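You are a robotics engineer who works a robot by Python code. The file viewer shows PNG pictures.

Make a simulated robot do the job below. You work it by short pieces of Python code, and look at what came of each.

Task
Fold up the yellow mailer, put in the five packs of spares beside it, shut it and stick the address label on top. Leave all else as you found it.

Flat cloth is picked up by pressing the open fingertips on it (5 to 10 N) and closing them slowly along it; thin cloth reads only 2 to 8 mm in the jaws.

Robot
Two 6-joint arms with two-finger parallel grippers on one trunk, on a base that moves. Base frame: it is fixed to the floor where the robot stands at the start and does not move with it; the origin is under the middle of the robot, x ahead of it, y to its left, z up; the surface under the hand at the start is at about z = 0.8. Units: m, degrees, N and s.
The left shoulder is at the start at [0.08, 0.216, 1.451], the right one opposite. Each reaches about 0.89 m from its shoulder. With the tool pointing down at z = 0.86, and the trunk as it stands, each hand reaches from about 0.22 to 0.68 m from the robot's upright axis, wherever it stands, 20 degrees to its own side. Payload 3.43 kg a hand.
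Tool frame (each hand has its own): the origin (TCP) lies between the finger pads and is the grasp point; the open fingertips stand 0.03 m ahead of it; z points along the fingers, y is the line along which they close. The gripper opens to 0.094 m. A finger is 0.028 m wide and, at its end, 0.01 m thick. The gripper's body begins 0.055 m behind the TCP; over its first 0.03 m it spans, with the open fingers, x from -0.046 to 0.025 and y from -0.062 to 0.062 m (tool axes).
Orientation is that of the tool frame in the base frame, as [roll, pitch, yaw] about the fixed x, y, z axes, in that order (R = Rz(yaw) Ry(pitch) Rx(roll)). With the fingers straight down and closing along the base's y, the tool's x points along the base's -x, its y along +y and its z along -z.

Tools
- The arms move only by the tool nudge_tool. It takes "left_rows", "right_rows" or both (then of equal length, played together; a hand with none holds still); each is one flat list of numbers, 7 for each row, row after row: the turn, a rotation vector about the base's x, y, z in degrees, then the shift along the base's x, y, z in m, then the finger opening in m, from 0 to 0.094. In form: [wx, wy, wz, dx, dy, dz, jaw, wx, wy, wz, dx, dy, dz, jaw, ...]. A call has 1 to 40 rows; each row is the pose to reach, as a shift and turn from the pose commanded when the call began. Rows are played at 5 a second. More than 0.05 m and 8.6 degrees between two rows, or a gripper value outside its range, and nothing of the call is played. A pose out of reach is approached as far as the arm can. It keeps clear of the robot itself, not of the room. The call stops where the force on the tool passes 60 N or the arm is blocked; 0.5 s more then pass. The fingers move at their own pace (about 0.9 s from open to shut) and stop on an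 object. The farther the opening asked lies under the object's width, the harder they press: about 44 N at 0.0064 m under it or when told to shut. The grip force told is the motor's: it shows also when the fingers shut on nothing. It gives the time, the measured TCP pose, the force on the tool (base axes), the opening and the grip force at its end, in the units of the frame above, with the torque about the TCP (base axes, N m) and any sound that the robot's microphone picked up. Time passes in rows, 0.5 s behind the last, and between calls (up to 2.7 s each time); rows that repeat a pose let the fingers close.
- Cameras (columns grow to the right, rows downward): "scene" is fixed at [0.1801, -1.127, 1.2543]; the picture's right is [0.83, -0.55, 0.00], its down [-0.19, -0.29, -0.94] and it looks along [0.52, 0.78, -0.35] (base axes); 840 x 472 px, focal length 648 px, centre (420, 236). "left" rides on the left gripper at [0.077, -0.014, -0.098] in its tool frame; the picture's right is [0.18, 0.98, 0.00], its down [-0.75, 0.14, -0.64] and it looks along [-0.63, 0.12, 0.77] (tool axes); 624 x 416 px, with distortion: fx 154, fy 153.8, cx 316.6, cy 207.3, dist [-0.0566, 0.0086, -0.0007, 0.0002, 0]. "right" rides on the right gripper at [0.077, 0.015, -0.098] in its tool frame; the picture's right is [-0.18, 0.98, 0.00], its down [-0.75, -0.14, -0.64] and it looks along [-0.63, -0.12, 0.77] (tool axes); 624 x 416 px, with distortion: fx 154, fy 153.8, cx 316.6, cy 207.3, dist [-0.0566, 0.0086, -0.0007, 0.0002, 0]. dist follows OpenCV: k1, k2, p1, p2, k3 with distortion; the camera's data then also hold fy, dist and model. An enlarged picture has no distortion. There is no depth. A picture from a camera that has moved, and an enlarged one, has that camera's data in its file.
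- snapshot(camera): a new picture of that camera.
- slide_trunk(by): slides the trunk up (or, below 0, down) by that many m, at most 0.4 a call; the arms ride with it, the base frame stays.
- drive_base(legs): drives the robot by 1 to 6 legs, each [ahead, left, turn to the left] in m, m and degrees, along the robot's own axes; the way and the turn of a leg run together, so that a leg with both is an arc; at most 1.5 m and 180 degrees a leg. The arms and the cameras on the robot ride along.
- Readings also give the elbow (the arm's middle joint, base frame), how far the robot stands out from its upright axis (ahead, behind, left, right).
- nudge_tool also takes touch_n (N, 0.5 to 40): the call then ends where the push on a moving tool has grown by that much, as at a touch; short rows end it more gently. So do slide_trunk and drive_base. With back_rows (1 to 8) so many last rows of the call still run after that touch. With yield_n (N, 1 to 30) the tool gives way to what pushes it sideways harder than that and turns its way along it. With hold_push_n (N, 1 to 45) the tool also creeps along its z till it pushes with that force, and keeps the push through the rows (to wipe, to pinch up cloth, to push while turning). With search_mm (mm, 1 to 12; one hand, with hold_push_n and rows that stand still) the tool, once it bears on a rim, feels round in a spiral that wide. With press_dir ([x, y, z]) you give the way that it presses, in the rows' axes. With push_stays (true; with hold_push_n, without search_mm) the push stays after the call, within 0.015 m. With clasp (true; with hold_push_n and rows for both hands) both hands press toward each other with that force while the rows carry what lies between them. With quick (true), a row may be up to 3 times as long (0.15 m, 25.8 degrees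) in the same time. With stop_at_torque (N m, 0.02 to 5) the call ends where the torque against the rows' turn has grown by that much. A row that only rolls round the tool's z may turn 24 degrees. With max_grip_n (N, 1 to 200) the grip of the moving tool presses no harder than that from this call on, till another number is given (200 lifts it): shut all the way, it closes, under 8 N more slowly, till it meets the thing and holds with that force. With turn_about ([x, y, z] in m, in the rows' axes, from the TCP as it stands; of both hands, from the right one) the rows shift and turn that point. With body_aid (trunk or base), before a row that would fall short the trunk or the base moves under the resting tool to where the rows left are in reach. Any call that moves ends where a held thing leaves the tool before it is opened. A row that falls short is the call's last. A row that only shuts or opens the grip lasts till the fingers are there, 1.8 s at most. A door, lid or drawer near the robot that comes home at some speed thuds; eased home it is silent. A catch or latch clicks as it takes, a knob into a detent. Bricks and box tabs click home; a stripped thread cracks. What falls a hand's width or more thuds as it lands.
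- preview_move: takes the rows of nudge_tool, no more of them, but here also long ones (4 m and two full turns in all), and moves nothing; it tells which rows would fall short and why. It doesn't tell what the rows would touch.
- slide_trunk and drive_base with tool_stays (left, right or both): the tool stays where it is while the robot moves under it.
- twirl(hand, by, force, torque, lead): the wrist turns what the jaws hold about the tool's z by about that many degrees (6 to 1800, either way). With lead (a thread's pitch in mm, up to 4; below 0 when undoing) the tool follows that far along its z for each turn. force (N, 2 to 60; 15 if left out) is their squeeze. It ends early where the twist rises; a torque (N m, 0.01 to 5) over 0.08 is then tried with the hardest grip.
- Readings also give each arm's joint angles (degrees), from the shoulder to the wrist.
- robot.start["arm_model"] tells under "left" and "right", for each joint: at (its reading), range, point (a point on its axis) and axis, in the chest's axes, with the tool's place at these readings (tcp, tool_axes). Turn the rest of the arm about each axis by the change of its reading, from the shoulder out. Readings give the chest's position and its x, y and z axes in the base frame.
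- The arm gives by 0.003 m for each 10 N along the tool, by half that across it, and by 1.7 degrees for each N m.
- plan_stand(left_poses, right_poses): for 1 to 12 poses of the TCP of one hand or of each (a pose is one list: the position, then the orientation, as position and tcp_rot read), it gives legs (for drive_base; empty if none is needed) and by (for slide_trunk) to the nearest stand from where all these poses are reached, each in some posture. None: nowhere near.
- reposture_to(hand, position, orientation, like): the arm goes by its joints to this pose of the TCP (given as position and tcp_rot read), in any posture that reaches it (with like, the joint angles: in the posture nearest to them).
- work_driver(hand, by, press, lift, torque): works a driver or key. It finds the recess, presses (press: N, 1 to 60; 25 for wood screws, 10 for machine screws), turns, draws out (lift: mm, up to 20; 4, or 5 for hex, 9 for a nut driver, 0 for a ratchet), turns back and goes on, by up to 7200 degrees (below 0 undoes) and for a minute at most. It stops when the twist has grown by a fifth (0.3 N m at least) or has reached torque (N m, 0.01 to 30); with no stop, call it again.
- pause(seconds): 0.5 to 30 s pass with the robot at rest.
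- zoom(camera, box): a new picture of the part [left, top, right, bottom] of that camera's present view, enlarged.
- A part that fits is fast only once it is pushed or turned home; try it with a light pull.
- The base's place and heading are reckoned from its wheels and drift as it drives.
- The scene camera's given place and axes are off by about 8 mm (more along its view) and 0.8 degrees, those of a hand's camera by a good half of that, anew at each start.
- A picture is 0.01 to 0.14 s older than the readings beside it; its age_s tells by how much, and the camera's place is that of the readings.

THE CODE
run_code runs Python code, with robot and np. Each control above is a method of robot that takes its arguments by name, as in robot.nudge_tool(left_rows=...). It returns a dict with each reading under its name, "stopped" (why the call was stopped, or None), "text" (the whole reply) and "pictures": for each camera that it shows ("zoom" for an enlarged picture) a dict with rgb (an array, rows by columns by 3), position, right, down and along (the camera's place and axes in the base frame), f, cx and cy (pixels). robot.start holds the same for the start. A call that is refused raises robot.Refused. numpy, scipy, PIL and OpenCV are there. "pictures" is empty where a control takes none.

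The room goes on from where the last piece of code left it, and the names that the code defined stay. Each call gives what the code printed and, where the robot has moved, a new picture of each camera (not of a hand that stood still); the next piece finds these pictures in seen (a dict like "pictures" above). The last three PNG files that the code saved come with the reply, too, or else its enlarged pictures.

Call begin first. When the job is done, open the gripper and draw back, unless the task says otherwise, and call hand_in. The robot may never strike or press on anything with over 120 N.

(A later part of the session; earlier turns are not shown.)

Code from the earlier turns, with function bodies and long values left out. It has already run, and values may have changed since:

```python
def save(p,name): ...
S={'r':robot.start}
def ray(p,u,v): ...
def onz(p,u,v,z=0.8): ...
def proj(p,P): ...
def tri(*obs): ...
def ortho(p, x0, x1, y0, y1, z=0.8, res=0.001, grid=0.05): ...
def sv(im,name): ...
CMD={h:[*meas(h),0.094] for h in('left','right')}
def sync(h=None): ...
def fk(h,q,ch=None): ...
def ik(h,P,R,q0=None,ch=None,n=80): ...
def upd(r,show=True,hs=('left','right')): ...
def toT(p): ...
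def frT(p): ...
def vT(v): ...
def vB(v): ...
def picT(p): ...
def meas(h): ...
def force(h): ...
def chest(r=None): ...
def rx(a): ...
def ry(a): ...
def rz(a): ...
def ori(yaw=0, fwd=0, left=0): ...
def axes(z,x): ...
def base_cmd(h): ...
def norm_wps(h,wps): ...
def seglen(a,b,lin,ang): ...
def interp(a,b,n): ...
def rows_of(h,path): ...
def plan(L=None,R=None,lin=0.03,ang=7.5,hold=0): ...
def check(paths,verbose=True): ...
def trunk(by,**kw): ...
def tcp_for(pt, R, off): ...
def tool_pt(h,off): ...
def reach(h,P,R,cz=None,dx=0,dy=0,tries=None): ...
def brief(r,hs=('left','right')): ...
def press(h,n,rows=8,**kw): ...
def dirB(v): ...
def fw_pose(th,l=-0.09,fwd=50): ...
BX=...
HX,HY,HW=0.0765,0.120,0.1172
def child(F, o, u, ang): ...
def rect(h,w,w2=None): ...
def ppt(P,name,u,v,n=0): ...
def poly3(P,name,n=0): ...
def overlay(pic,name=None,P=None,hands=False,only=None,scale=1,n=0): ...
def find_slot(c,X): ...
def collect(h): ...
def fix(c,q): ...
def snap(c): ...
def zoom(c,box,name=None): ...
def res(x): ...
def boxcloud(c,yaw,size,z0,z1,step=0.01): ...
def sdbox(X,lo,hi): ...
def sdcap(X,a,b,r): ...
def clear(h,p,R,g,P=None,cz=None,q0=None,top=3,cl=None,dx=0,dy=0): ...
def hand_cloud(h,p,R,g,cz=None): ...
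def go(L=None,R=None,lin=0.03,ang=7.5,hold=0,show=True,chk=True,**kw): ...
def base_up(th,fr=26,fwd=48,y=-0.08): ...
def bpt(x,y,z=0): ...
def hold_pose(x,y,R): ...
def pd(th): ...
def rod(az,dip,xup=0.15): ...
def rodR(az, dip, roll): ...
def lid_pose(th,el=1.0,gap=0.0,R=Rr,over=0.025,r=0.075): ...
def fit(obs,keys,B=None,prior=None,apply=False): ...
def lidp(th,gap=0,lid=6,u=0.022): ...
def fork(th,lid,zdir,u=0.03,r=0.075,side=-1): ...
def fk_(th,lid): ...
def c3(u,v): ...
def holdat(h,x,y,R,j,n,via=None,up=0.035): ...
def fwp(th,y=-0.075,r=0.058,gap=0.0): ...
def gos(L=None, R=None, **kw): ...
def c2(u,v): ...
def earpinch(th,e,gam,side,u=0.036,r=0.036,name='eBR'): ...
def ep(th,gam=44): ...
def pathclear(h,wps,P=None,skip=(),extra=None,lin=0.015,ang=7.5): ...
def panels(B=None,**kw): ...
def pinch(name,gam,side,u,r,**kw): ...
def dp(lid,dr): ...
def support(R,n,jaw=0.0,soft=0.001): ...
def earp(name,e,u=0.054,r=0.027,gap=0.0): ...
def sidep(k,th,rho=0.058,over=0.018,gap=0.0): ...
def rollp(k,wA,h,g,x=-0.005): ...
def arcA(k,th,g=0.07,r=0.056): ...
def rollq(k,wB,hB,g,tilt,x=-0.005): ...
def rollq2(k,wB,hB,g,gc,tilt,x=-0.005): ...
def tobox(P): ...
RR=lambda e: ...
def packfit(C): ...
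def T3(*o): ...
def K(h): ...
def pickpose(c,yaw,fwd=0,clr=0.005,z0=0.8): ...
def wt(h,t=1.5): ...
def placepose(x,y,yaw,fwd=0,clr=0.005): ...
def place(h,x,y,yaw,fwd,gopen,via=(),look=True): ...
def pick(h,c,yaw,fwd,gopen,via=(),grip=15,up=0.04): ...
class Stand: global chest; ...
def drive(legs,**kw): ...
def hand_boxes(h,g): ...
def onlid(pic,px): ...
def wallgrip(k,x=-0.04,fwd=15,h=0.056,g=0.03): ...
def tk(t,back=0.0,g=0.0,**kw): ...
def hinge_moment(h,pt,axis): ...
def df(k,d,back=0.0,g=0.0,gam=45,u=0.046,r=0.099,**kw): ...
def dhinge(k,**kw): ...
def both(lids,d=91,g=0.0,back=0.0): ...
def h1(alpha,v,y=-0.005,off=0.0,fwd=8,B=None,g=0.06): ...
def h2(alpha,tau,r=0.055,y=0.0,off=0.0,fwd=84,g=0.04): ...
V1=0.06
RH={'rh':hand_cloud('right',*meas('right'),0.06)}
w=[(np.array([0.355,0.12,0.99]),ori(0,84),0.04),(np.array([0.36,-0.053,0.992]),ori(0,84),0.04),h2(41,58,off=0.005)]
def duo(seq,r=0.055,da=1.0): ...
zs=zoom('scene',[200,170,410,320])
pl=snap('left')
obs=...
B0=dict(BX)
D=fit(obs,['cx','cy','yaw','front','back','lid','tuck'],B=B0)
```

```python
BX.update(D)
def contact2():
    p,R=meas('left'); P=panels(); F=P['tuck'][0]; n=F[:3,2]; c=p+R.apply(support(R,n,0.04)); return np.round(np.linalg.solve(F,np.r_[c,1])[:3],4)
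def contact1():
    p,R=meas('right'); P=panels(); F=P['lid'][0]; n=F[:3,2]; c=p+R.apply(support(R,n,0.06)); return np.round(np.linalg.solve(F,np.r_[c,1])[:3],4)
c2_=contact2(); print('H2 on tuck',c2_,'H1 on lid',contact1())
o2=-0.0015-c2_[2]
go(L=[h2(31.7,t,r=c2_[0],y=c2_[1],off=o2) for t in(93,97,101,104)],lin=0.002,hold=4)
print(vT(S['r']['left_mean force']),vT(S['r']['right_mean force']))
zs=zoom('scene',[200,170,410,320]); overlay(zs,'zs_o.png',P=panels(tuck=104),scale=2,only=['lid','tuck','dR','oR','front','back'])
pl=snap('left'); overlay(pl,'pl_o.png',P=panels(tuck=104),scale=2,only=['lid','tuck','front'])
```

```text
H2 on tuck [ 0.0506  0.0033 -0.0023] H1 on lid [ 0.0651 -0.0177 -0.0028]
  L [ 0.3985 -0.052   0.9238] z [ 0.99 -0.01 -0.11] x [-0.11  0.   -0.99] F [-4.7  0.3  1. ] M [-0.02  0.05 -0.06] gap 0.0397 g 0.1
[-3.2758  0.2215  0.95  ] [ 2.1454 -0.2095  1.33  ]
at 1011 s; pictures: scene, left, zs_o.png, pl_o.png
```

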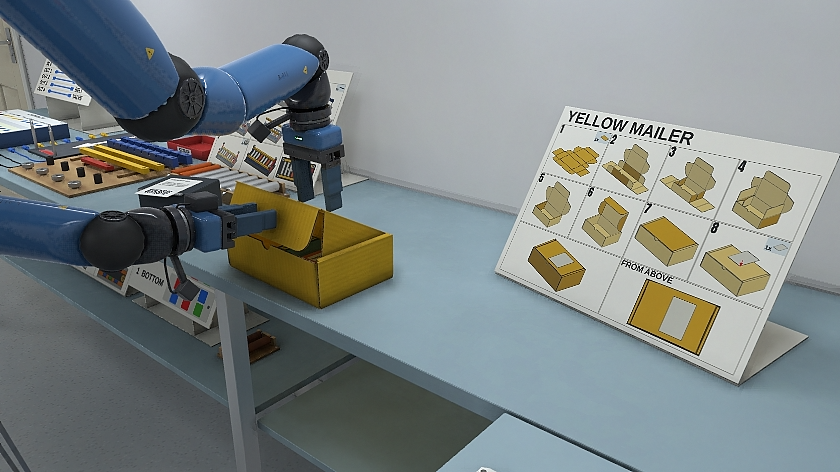

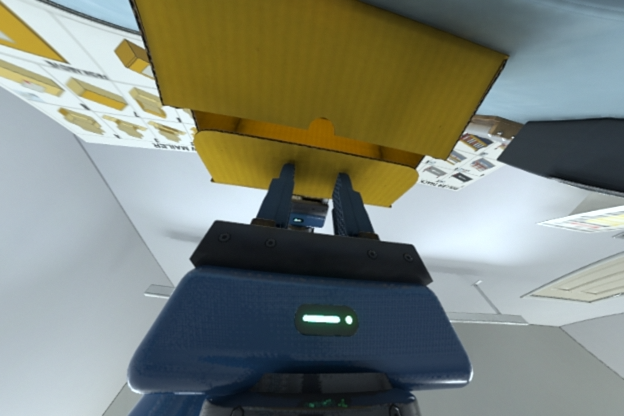

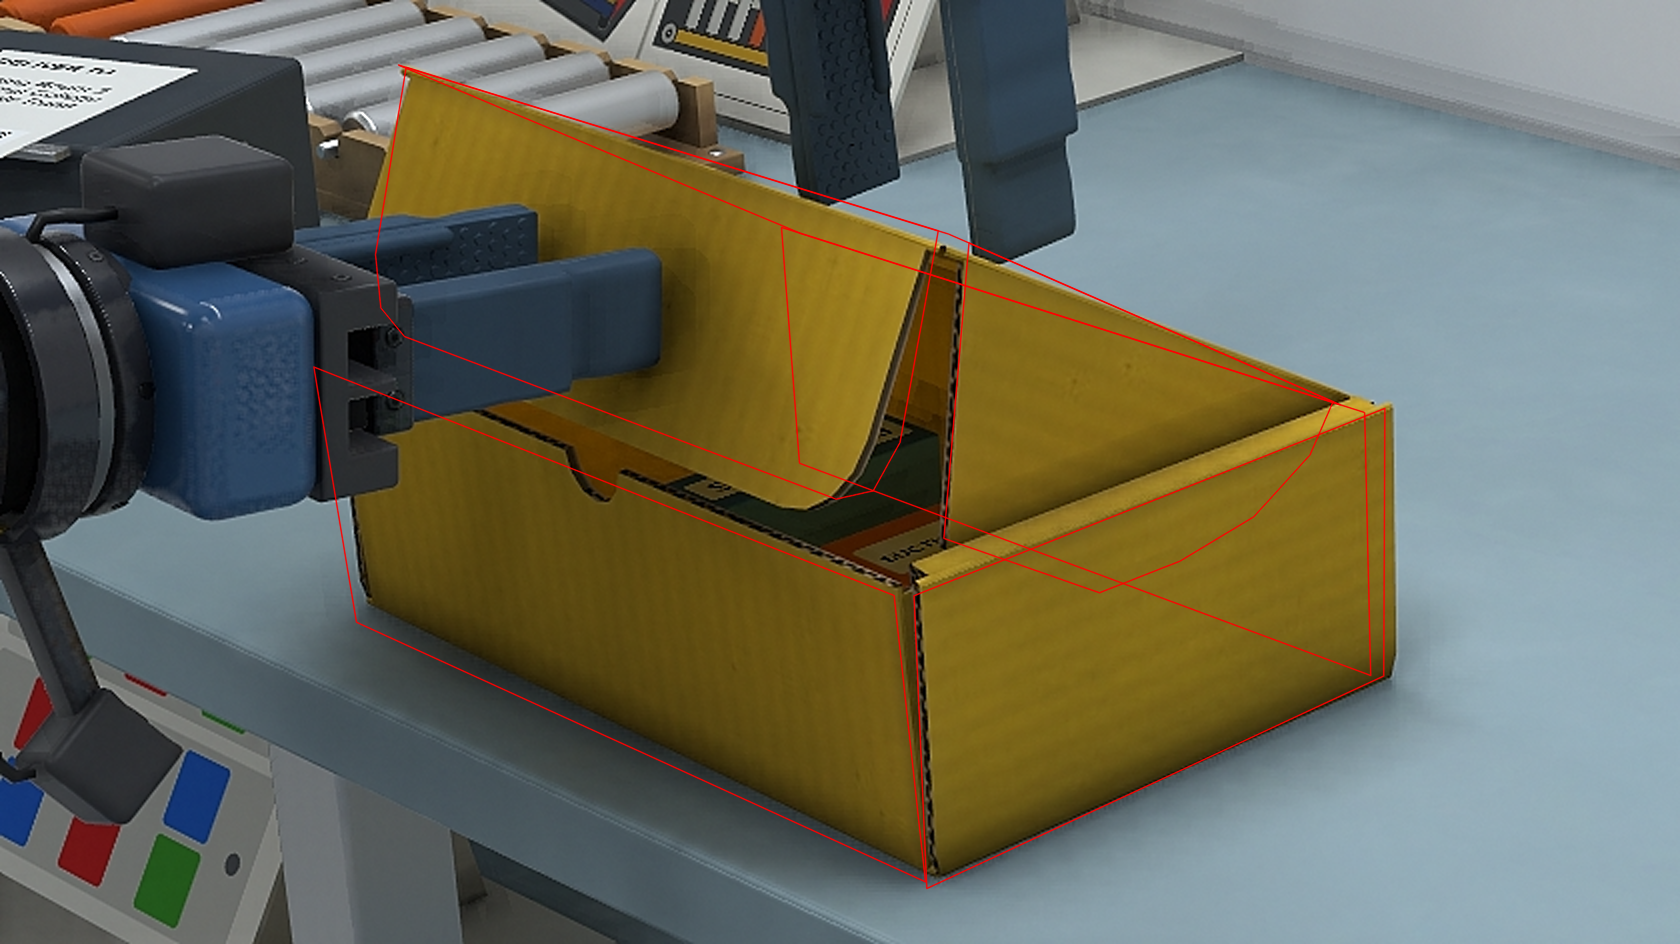

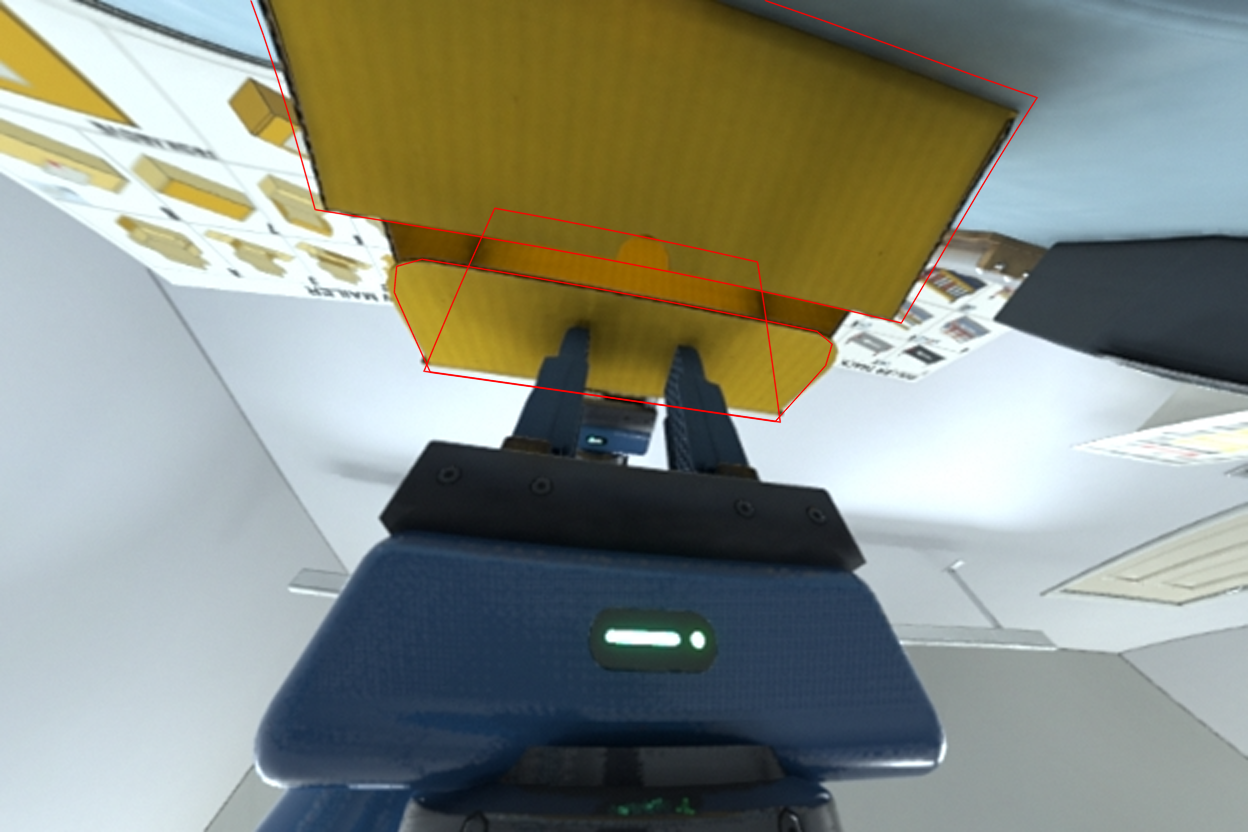

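```python
def fit2(zsP,plP,**init):
    nm_s=[('front',(0.075,HW,0)),('lid',(0.1505,0.110,0)),('lid',(0.1505,-0.110,0)),('oR',(0.0,0.0785,-0.0015)),('oR',(0.0,-0.0785,-0.0015)),('back',(0.074,-0.110,0)),('tuck',(0.070,-0.083,0)),('front',(0.0,-HW,-0.0015))]
    nm_l=[('front',(0.075,HW,0)),('front',(0.075,-HW,0)),('lid',(0.1505,-0.110,0)),('lid',(0.1505,0.110,0)),('tuck',(0.070,0,0)),('front',(0.0,-HW,-0.0015))]
    obs=[(zs,a,b,c2(*p)) for (a,b),p in zip(nm_s,zsP) if p]+[(pl,a,b,c2(*p)) for (a,b),p in zip(nm_l,plP) if p]
    B0=dict(BX); B0.update(init); D=fit(obs,['cx','cy','yaw','front','back','lid','tuck'],B=B0); BX.update(D); P=panels()
    print('alpha',round(180-D['back']-D['lid'],1),'tip outer',tobox(ppt(P,'tuck',0.070,0,-0.0015)),'wall inner top',tobox(ppt(P,'front',0.075,0,0.0015)),'H2',contact2(),'H1',contact1())
fit2([(903,586),(403,71),(943,249),(1393,675),(937,875),(1348,398),(800,509),(368,600)],[(326,210),(894,320),(424,360),(782,415),(630,297),(1015,113)],tuck=98)
overlay(zs,'zs_o.png',scale=2,only=['lid','tuck','dR','oR','front','back'])
zr=zoom('right',[120,0,620,200],'zr.png')
```

```text
{'cx': 0.5012, 'cy': -0.0565, 'yaw': -1.0, 'front': 86.9, 'back': 89.8, 'lid': 60.1, 'tuck': 93.9} err mm [0.7 0.2 2.  1.6 1.6 2.1 1.2 3.9 0.8 0.6 2.8 1.2 4.1 2.1]
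alpha 30.1 tip outer [-0.0844 -0.      0.0866] wall inner top [-0.079  0.     0.075] H2 [ 0.0489 -0.0045 -0.0006] H1 [ 0.0696 -0.0096 -0.0026]
at 1011 s; pictures: zs_o.png, zr.png
```

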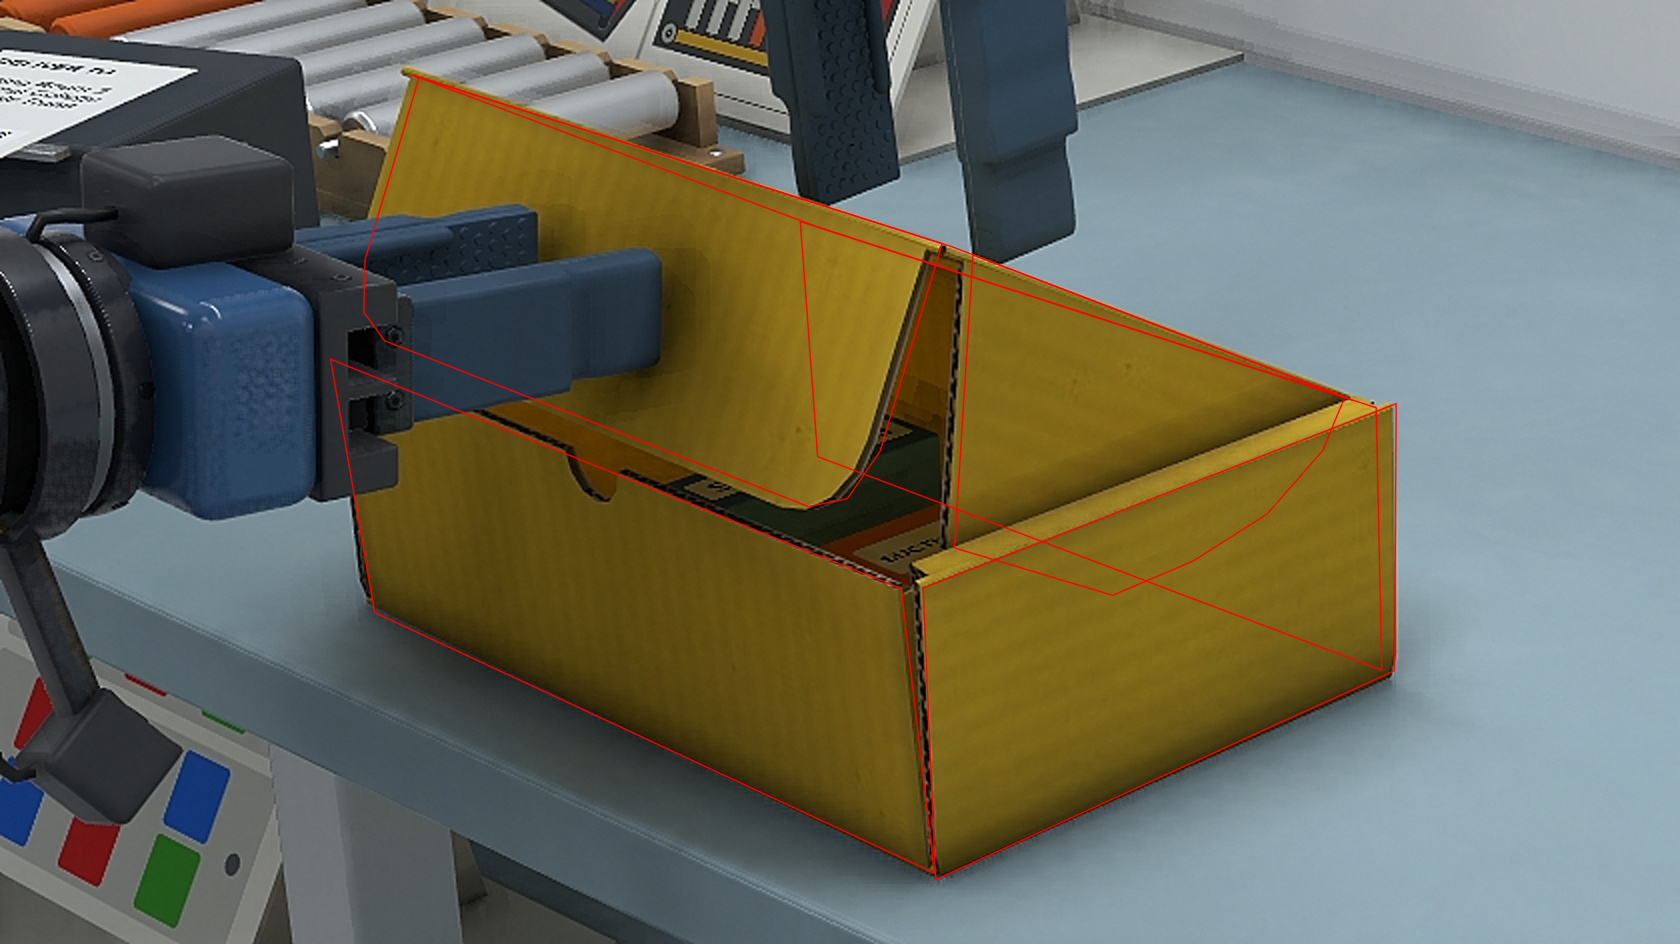

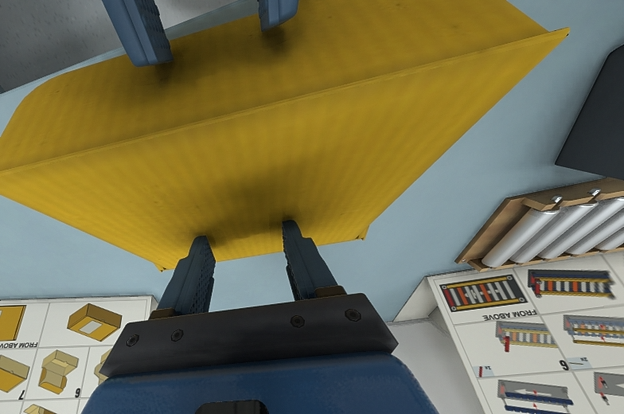

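```python
c0=CMD['left'][0].copy(); R0=CMD['left'][1]
go(L=[(c0+[0.007,0,0.0005],R0,0.04)],lin=0.0015,hold=4)
print(vT(S['r']['left_mean force']),vT(S['r']['right_mean force']))
zs=zoom('scene',[200,170,410,320]); overlay(zs,'zs_o.png',P=panels(tuck=101),scale=2,only=['lid','tuck','front'])
pl=snap('left'); overlay(pl,'pl_o.png',P=panels(tuck=101),scale=2,only=['lid','tuck','front'])
zr=zoom('right',[80,0,380,160],'zr.png')
```

```text
L [ 0.405  -0.0523  0.9244] z [ 0.99 -0.   -0.11] x [-0.11  0.   -0.99] F [-3.1 -0.8 -0.2] M [-0.01  0.11 -0.08] gap 0.0398 g 0.6
[-3.6401  0.0035 -0.67  ] [3.1354 0.8486 3.31  ]
at 1012 s; pictures: scene, left, zs_o.png, pl_o.png, zr.png
```

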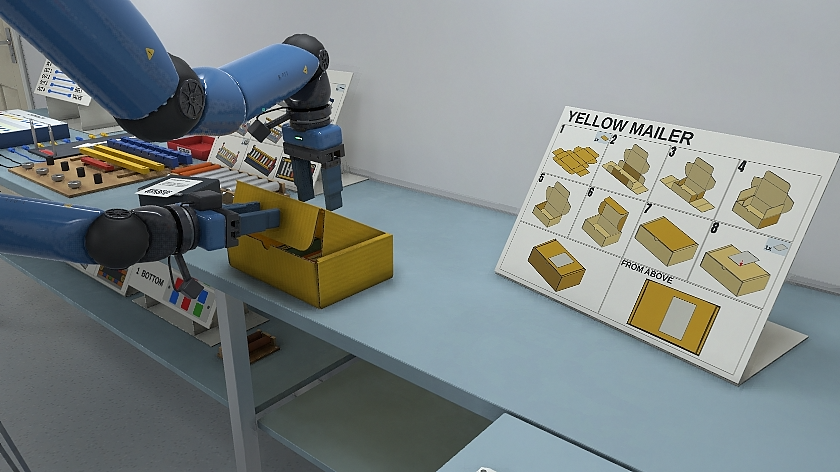

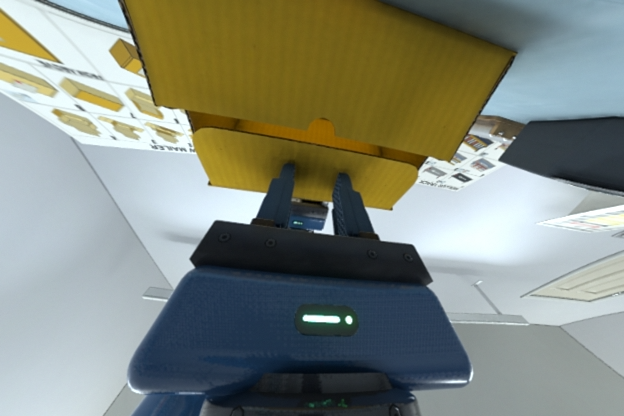

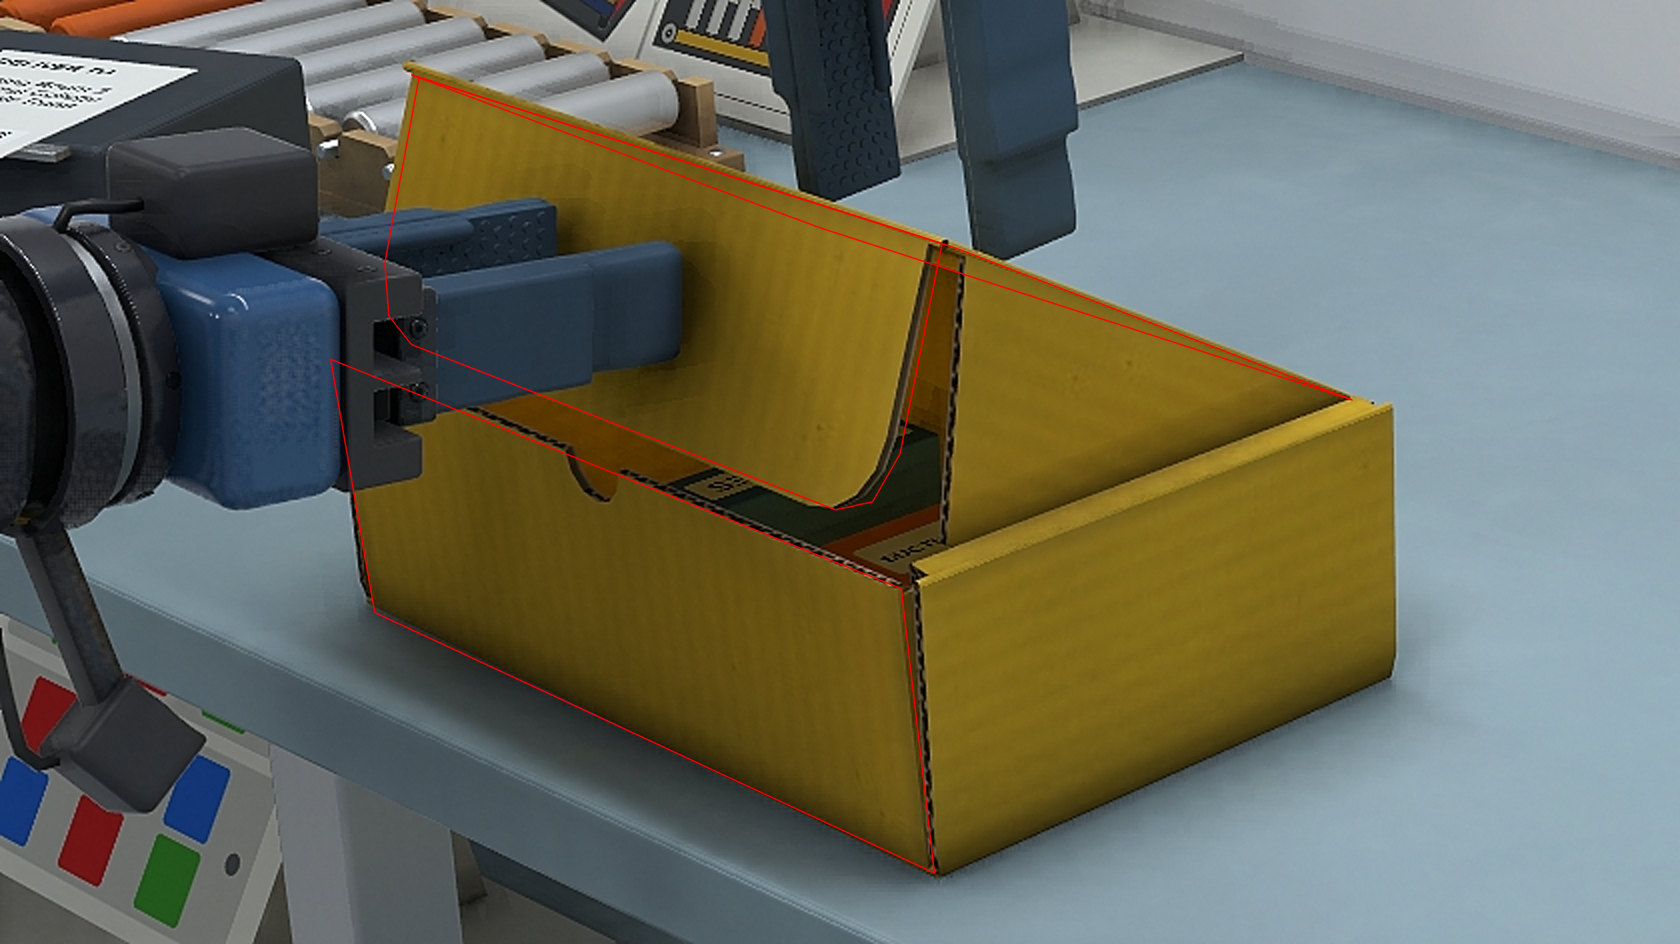

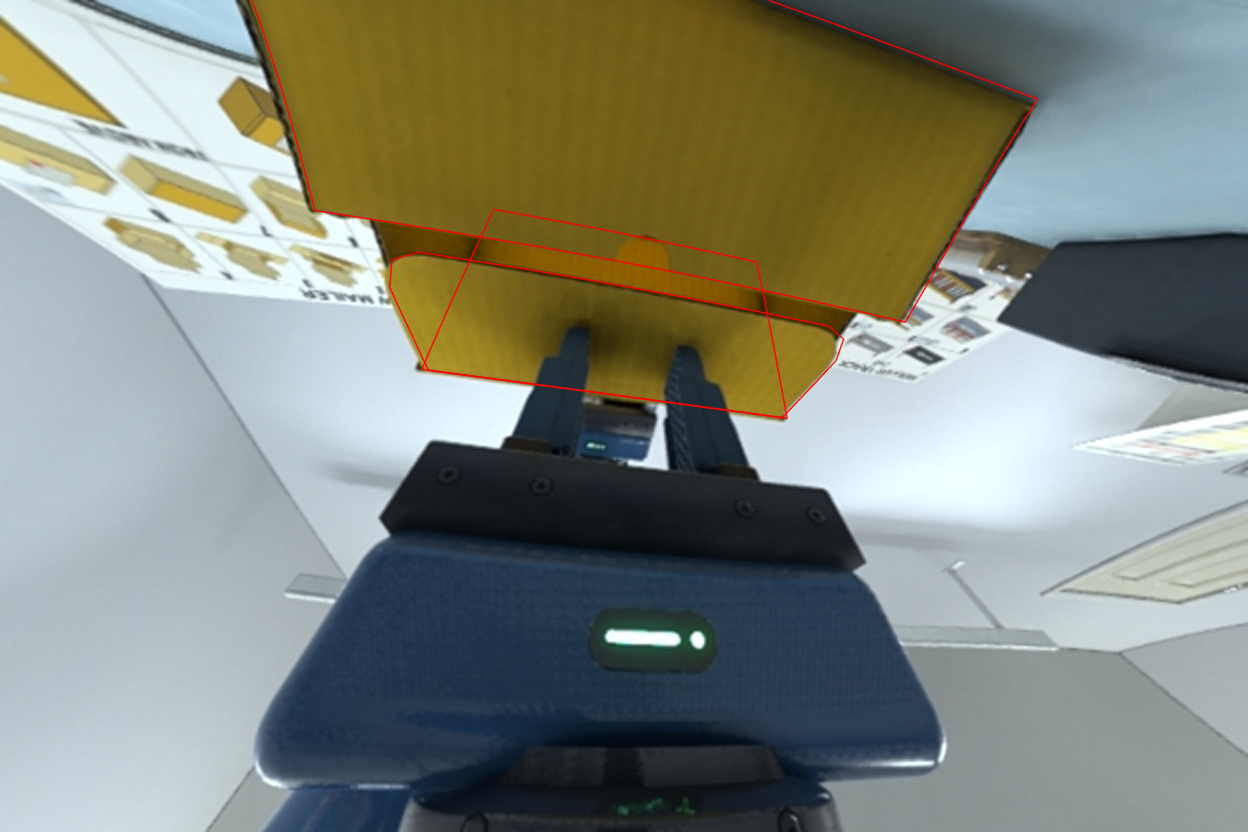

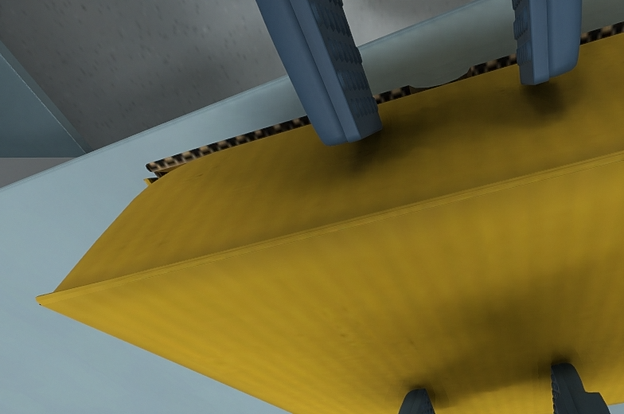

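```python
BX.update(tuck=101.5,lid=180-BX['back']-30.5)
c2_=contact2(); c1_=contact1(); print(c2_,c1_)
dL_=CMD['left'][0]-h2(30.5,101.5,r=c2_[0])[0]; dR_=CMD['right'][0]-h1(30.5,c1_[0],fwd=4)[0]; print(np.round(dL_,4),np.round(dR_,4))
RL_=CMD['left'][1]; RR_=CMD['right'][1]
def duo2(seq):
    return dict(L=[(h2(a,t,r=r)[0]+dL_,RL_,0.04) for a,t,r in seq],R=[(h1(a,c1_[0],fwd=4)[0]+dR_,RR_,0.06) for a,t,r in seq])
r0=c2_[0]
go(**duo2([(29,102,r0-0.001),(27,102,r0-0.003),(24.5,102,r0-0.005)]),lin=0.0012,hold=4,touch_n=8)
print(vT(S['r']['left_mean force']),vT(S['r']['right_mean force']))
zs=zoom('scene',[200,170,410,320],'zs.png'); zr=zoom('right',[80,0,620,200],'zr.png')
```

```text
[ 0.0468 -0.0103 -0.001 ] [ 0.0701 -0.0092 -0.0013]
[ 0.0019  0.0013 -0.0006] [ 0.0015  0.0015 -0.0004]
  L [ 0.4032 -0.0519  0.9137] z [ 0.99  0.   -0.11] x [-0.11  0.   -0.99] F [-2.7  0.8 -0.7] M [ 0.05  0.05 -0.05] gap 0.0395 g 0.0
  R [ 0.5272 -0.0603  0.9388] z [ 0.08  0.   -1.  ] x [-1.    0.02 -0.08] F [3.4 1.5 5. ] M [-0.03 -0.07  0.04] gap 0.06 g 0.3
[-2.9391  0.4891 -0.93  ] [3.6637 0.2602 4.6   ]
at 1016 s; pictures: scene, right, left, zs.png, zr.png
```

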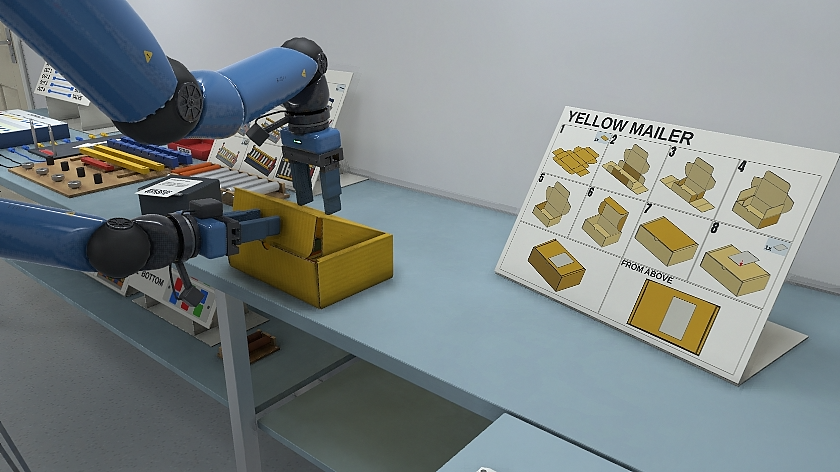

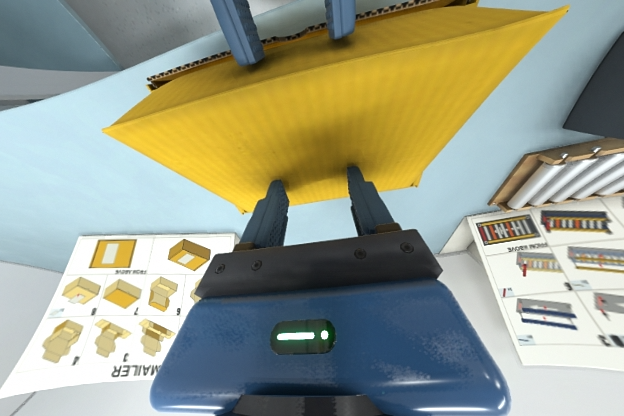

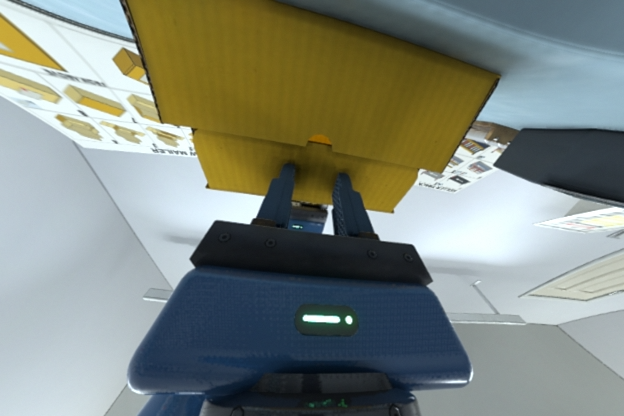

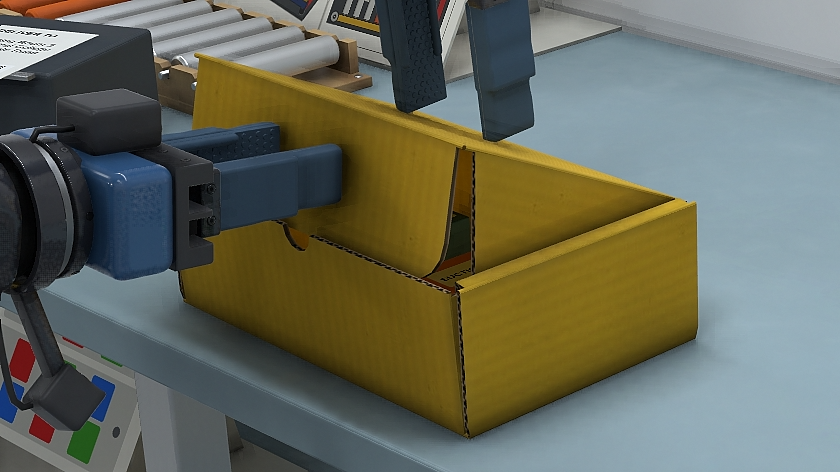

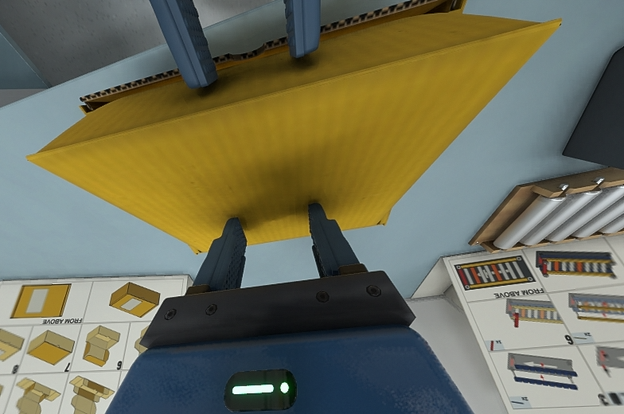

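```python
go(**duo2([(22.5,101.5,r0-0.007),(20,100.5,r0-0.010)]),lin=0.0012,hold=4,touch_n=8); assert not S['r']['stopped']
print(vT(S['r']['left_mean force']),vT(S['r']['right_mean force']))
c0=CMD['left'][0].copy()
go(L=[(c0+[-0.012,0,0.002],RL_,0.04)],lin=0.0015,hold=2,show=False)
go(L=[(c0+[-0.04,0,0.005],RL_,0.04)],lin=0.008,hold=3)
print(vT(S['r']['right_mean force']))
zs=zoom('scene',[200,170,410,320],'zs.png'); zr=zoom('right',[80,0,620,200],'zr.png')
```

```text
L [ 0.4023 -0.0518  0.9018] z [ 0.99  0.   -0.11] x [-0.11  0.   -0.99] F [-2.2  0.3 -0.6] M [ 0.05  0.05 -0.03] gap 0.0395 g 0.1
  R [ 0.525  -0.0603  0.935 ] z [ 0.08  0.   -1.  ] x [-1.    0.02 -0.08] F [ 2.2 -1.   5.4] M [-0.07 -0.01  0.05] gap 0.06 g 0.1
[-2.5237  1.0669 -1.09  ] [ 3.2038 -0.9083  5.    ]
  L [ 0.3637 -0.0538  0.9094] z [ 0.99  0.   -0.11] x [-0.11  0.   -0.99] F [-0.5  0.5  0.7] M [0.03 0.01 0.  ] gap 0.0396 g 0.1
[ 1.9817 -0.4538  3.88  ]
at 1022 s; pictures: scene, right, left, zs.png, zr.png
```

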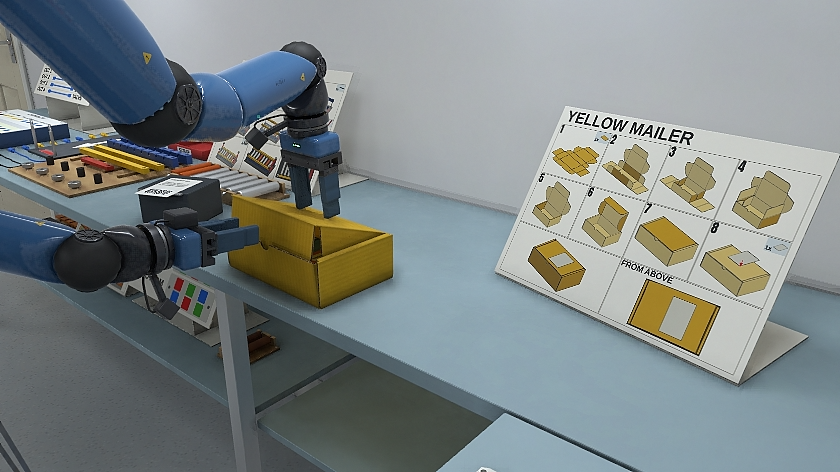

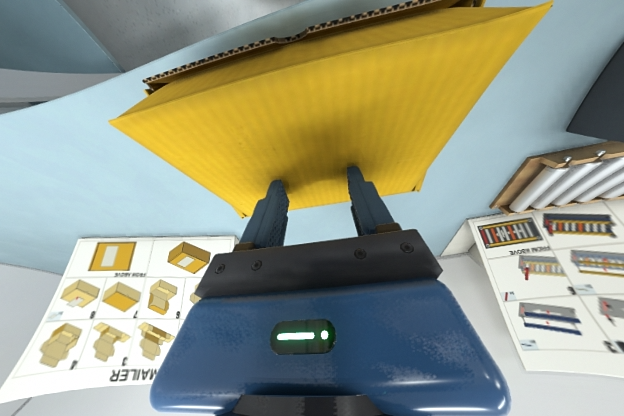

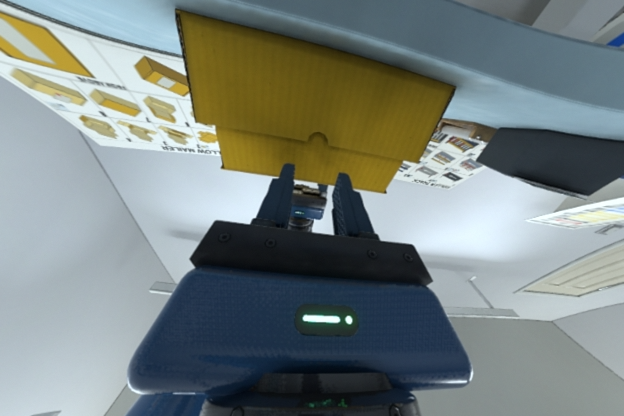

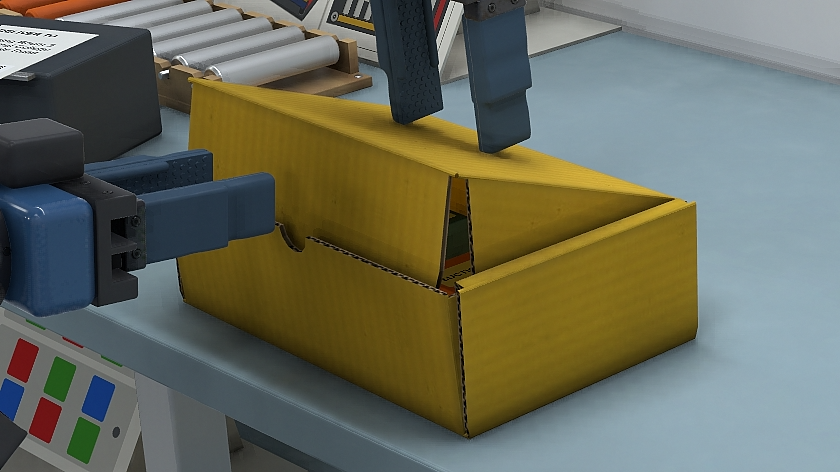

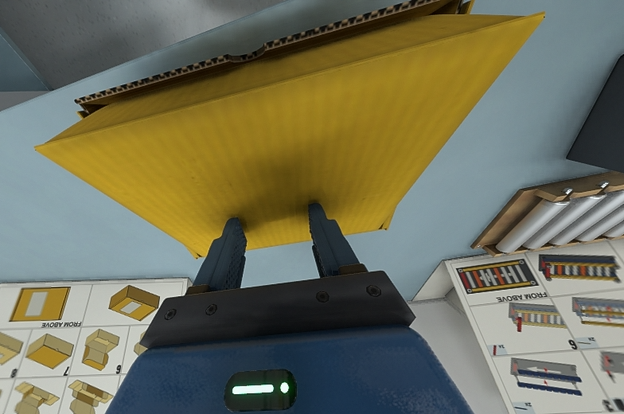

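```python
go(R=[(h1(a,c1_[0],fwd=4)[0]+dR_,RR_,0.06) for a in(17,14,11,8,5,2)],lin=0.0012,hold=4,touch_n=10)
print(vT(S['r']['right_mean force']))
zs=zoom('scene',[200,170,410,320],'zs.png'); zr=zoom('right',[80,0,620,230],'zr.png')
```

```text
R [ 0.5186 -0.0611  0.9118] z [ 0.08 -0.   -1.  ] x [-1.    0.02 -0.08] F [ 1.4 -0.3  3.1] M [-0.04  0.01  0.03] gap 0.0601 g 0.0
[ 1.601  -0.6567  3.73  ]
at 1028 s; pictures: scene, right, zs.png, zr.png
```

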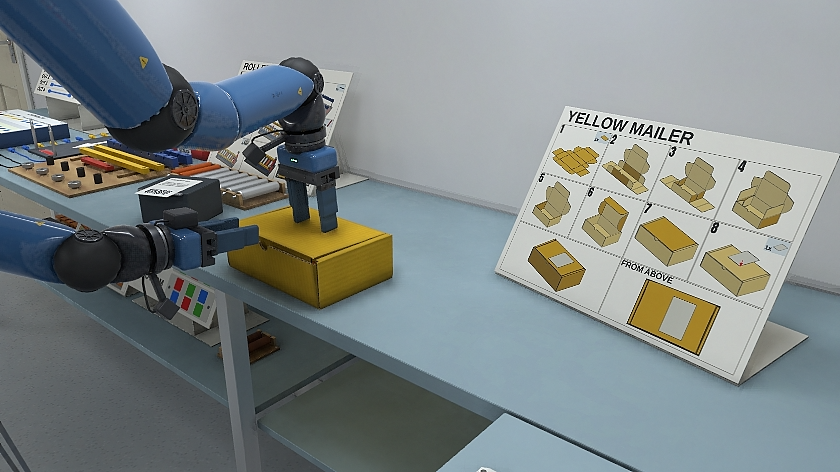

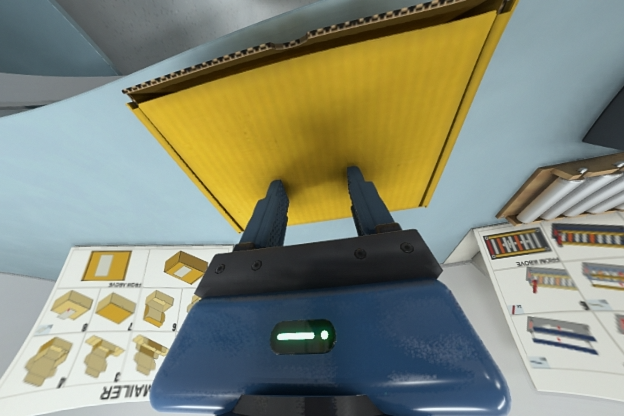

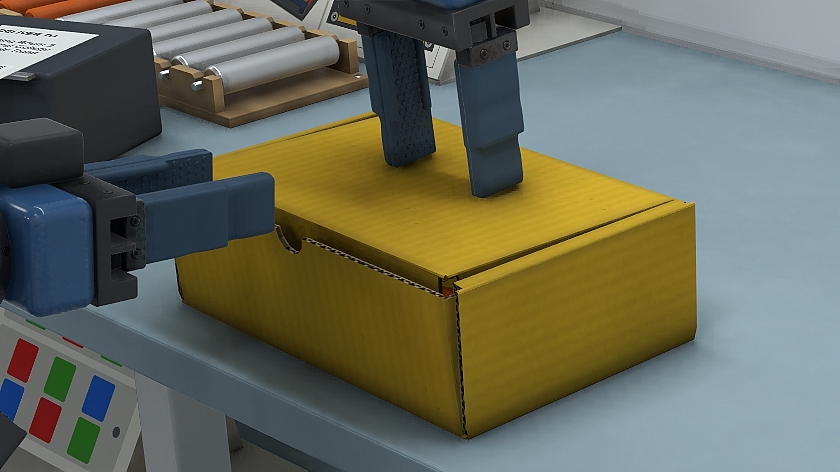

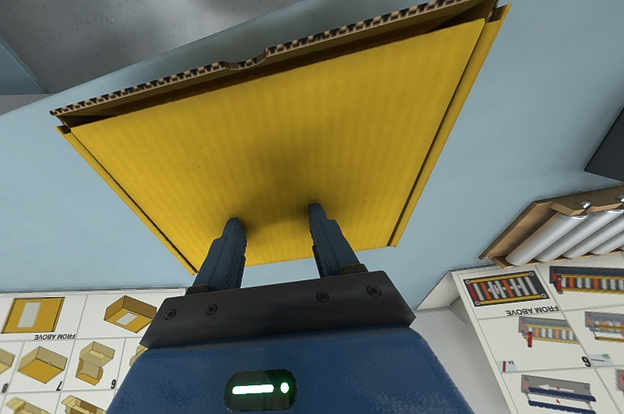

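```python
c0=CMD['right'][0].copy()
go(R=[(c0+[0,0,-0.008],RR_,0.06)],lin=0.0006,hold=2,touch_n=5)
zs=zoom('scene',[200,170,410,320],'zs1.png')
p,R=meas('right')
go(R=[(p+[0,0,0.008],RR_,0.06)],lin=0.001,hold=1,show=False)
go(R=[(p+[0,0,0.05],RR_,0.06)],lin=0.01,hold=3)
zs=zoom('scene',[200,170,410,320],'zs2.png')
upd(robot.pause(seconds=10),show=False)
zs=zoom('scene',[200,170,410,320],'zs3.png')
```

```text
R [ 0.5167 -0.0612  0.9074] z [ 0.08  0.   -1.  ] x [-1.    0.02 -0.08] F [0.6 0.7 1.9] M [-0.02 -0.01  0.06] gap 0.06 g 0.1
  STOPPED stopped in row 12 (right hand): the force on the tool changed by as much as was asked; the commanded pose now 
   heard: click, click
  R [ 0.517  -0.0617  0.9567] z [ 0.07 -0.   -1.  ] x [-1.    0.01 -0.07] F [-0.5 -0.5  0. ] M [0.02 0.   0.01] gap 0.0601 g 0.1
at 1045 s; pictures: scene, right, zs1.png, zs2.png, zs3.png
```

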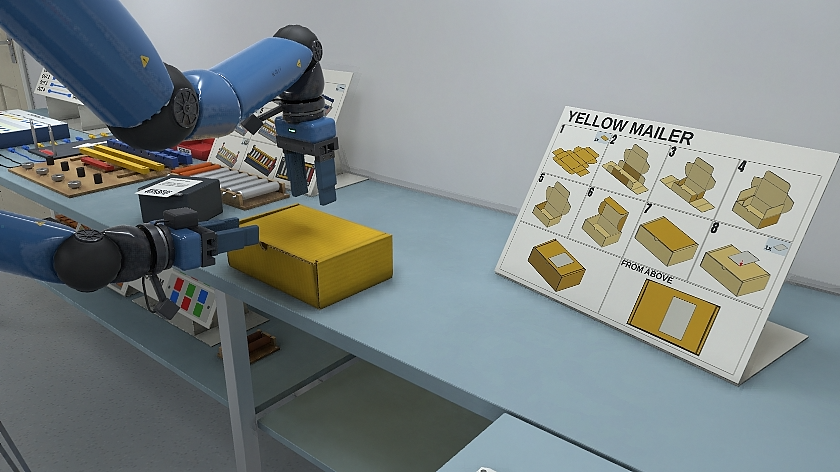

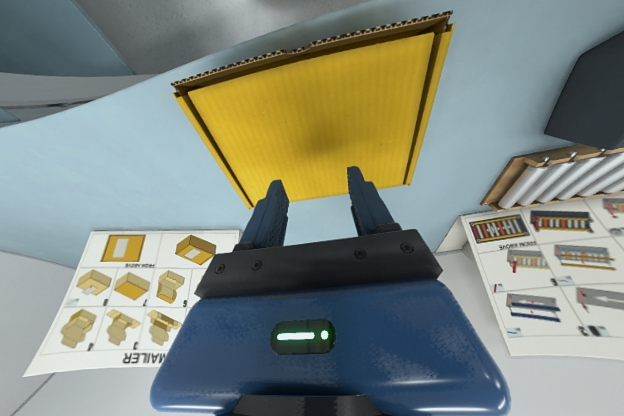

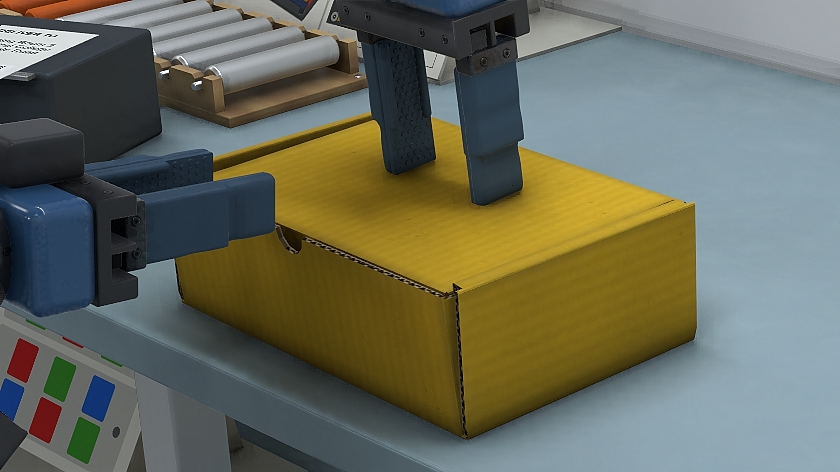

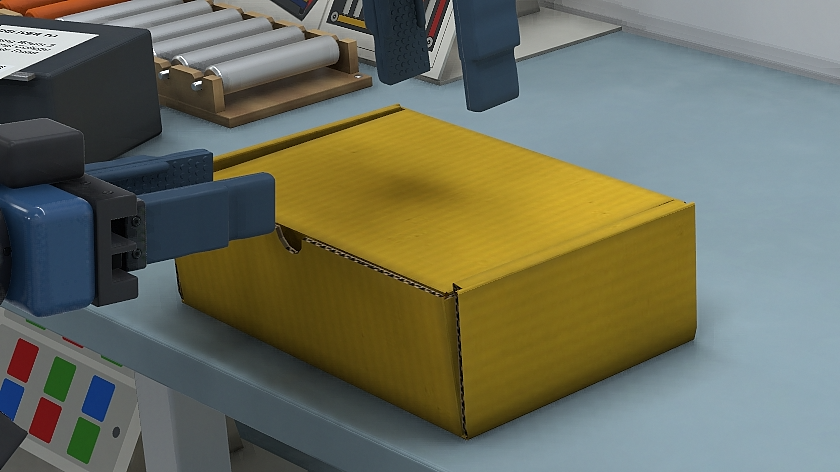

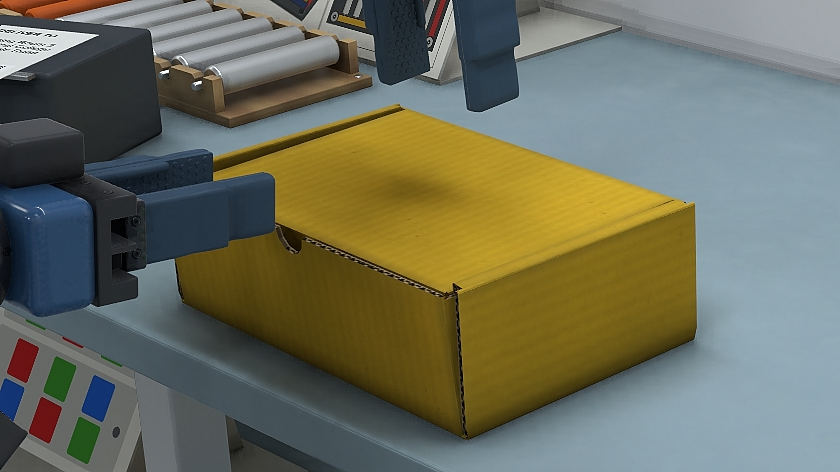

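```python
BX.update(lid=180-BX['back']+0.8,tuck=85)
z1=zoom('scene',[500,220,800,375],'z1.png'); z2=zoom('scene',[690,230,800,305],'z2.png'); z3=zoom('scene',[125,165,245,235],'z3.png')
```

```text
at 1045 s; pictures: z1.png, z2.png, z3.png
```

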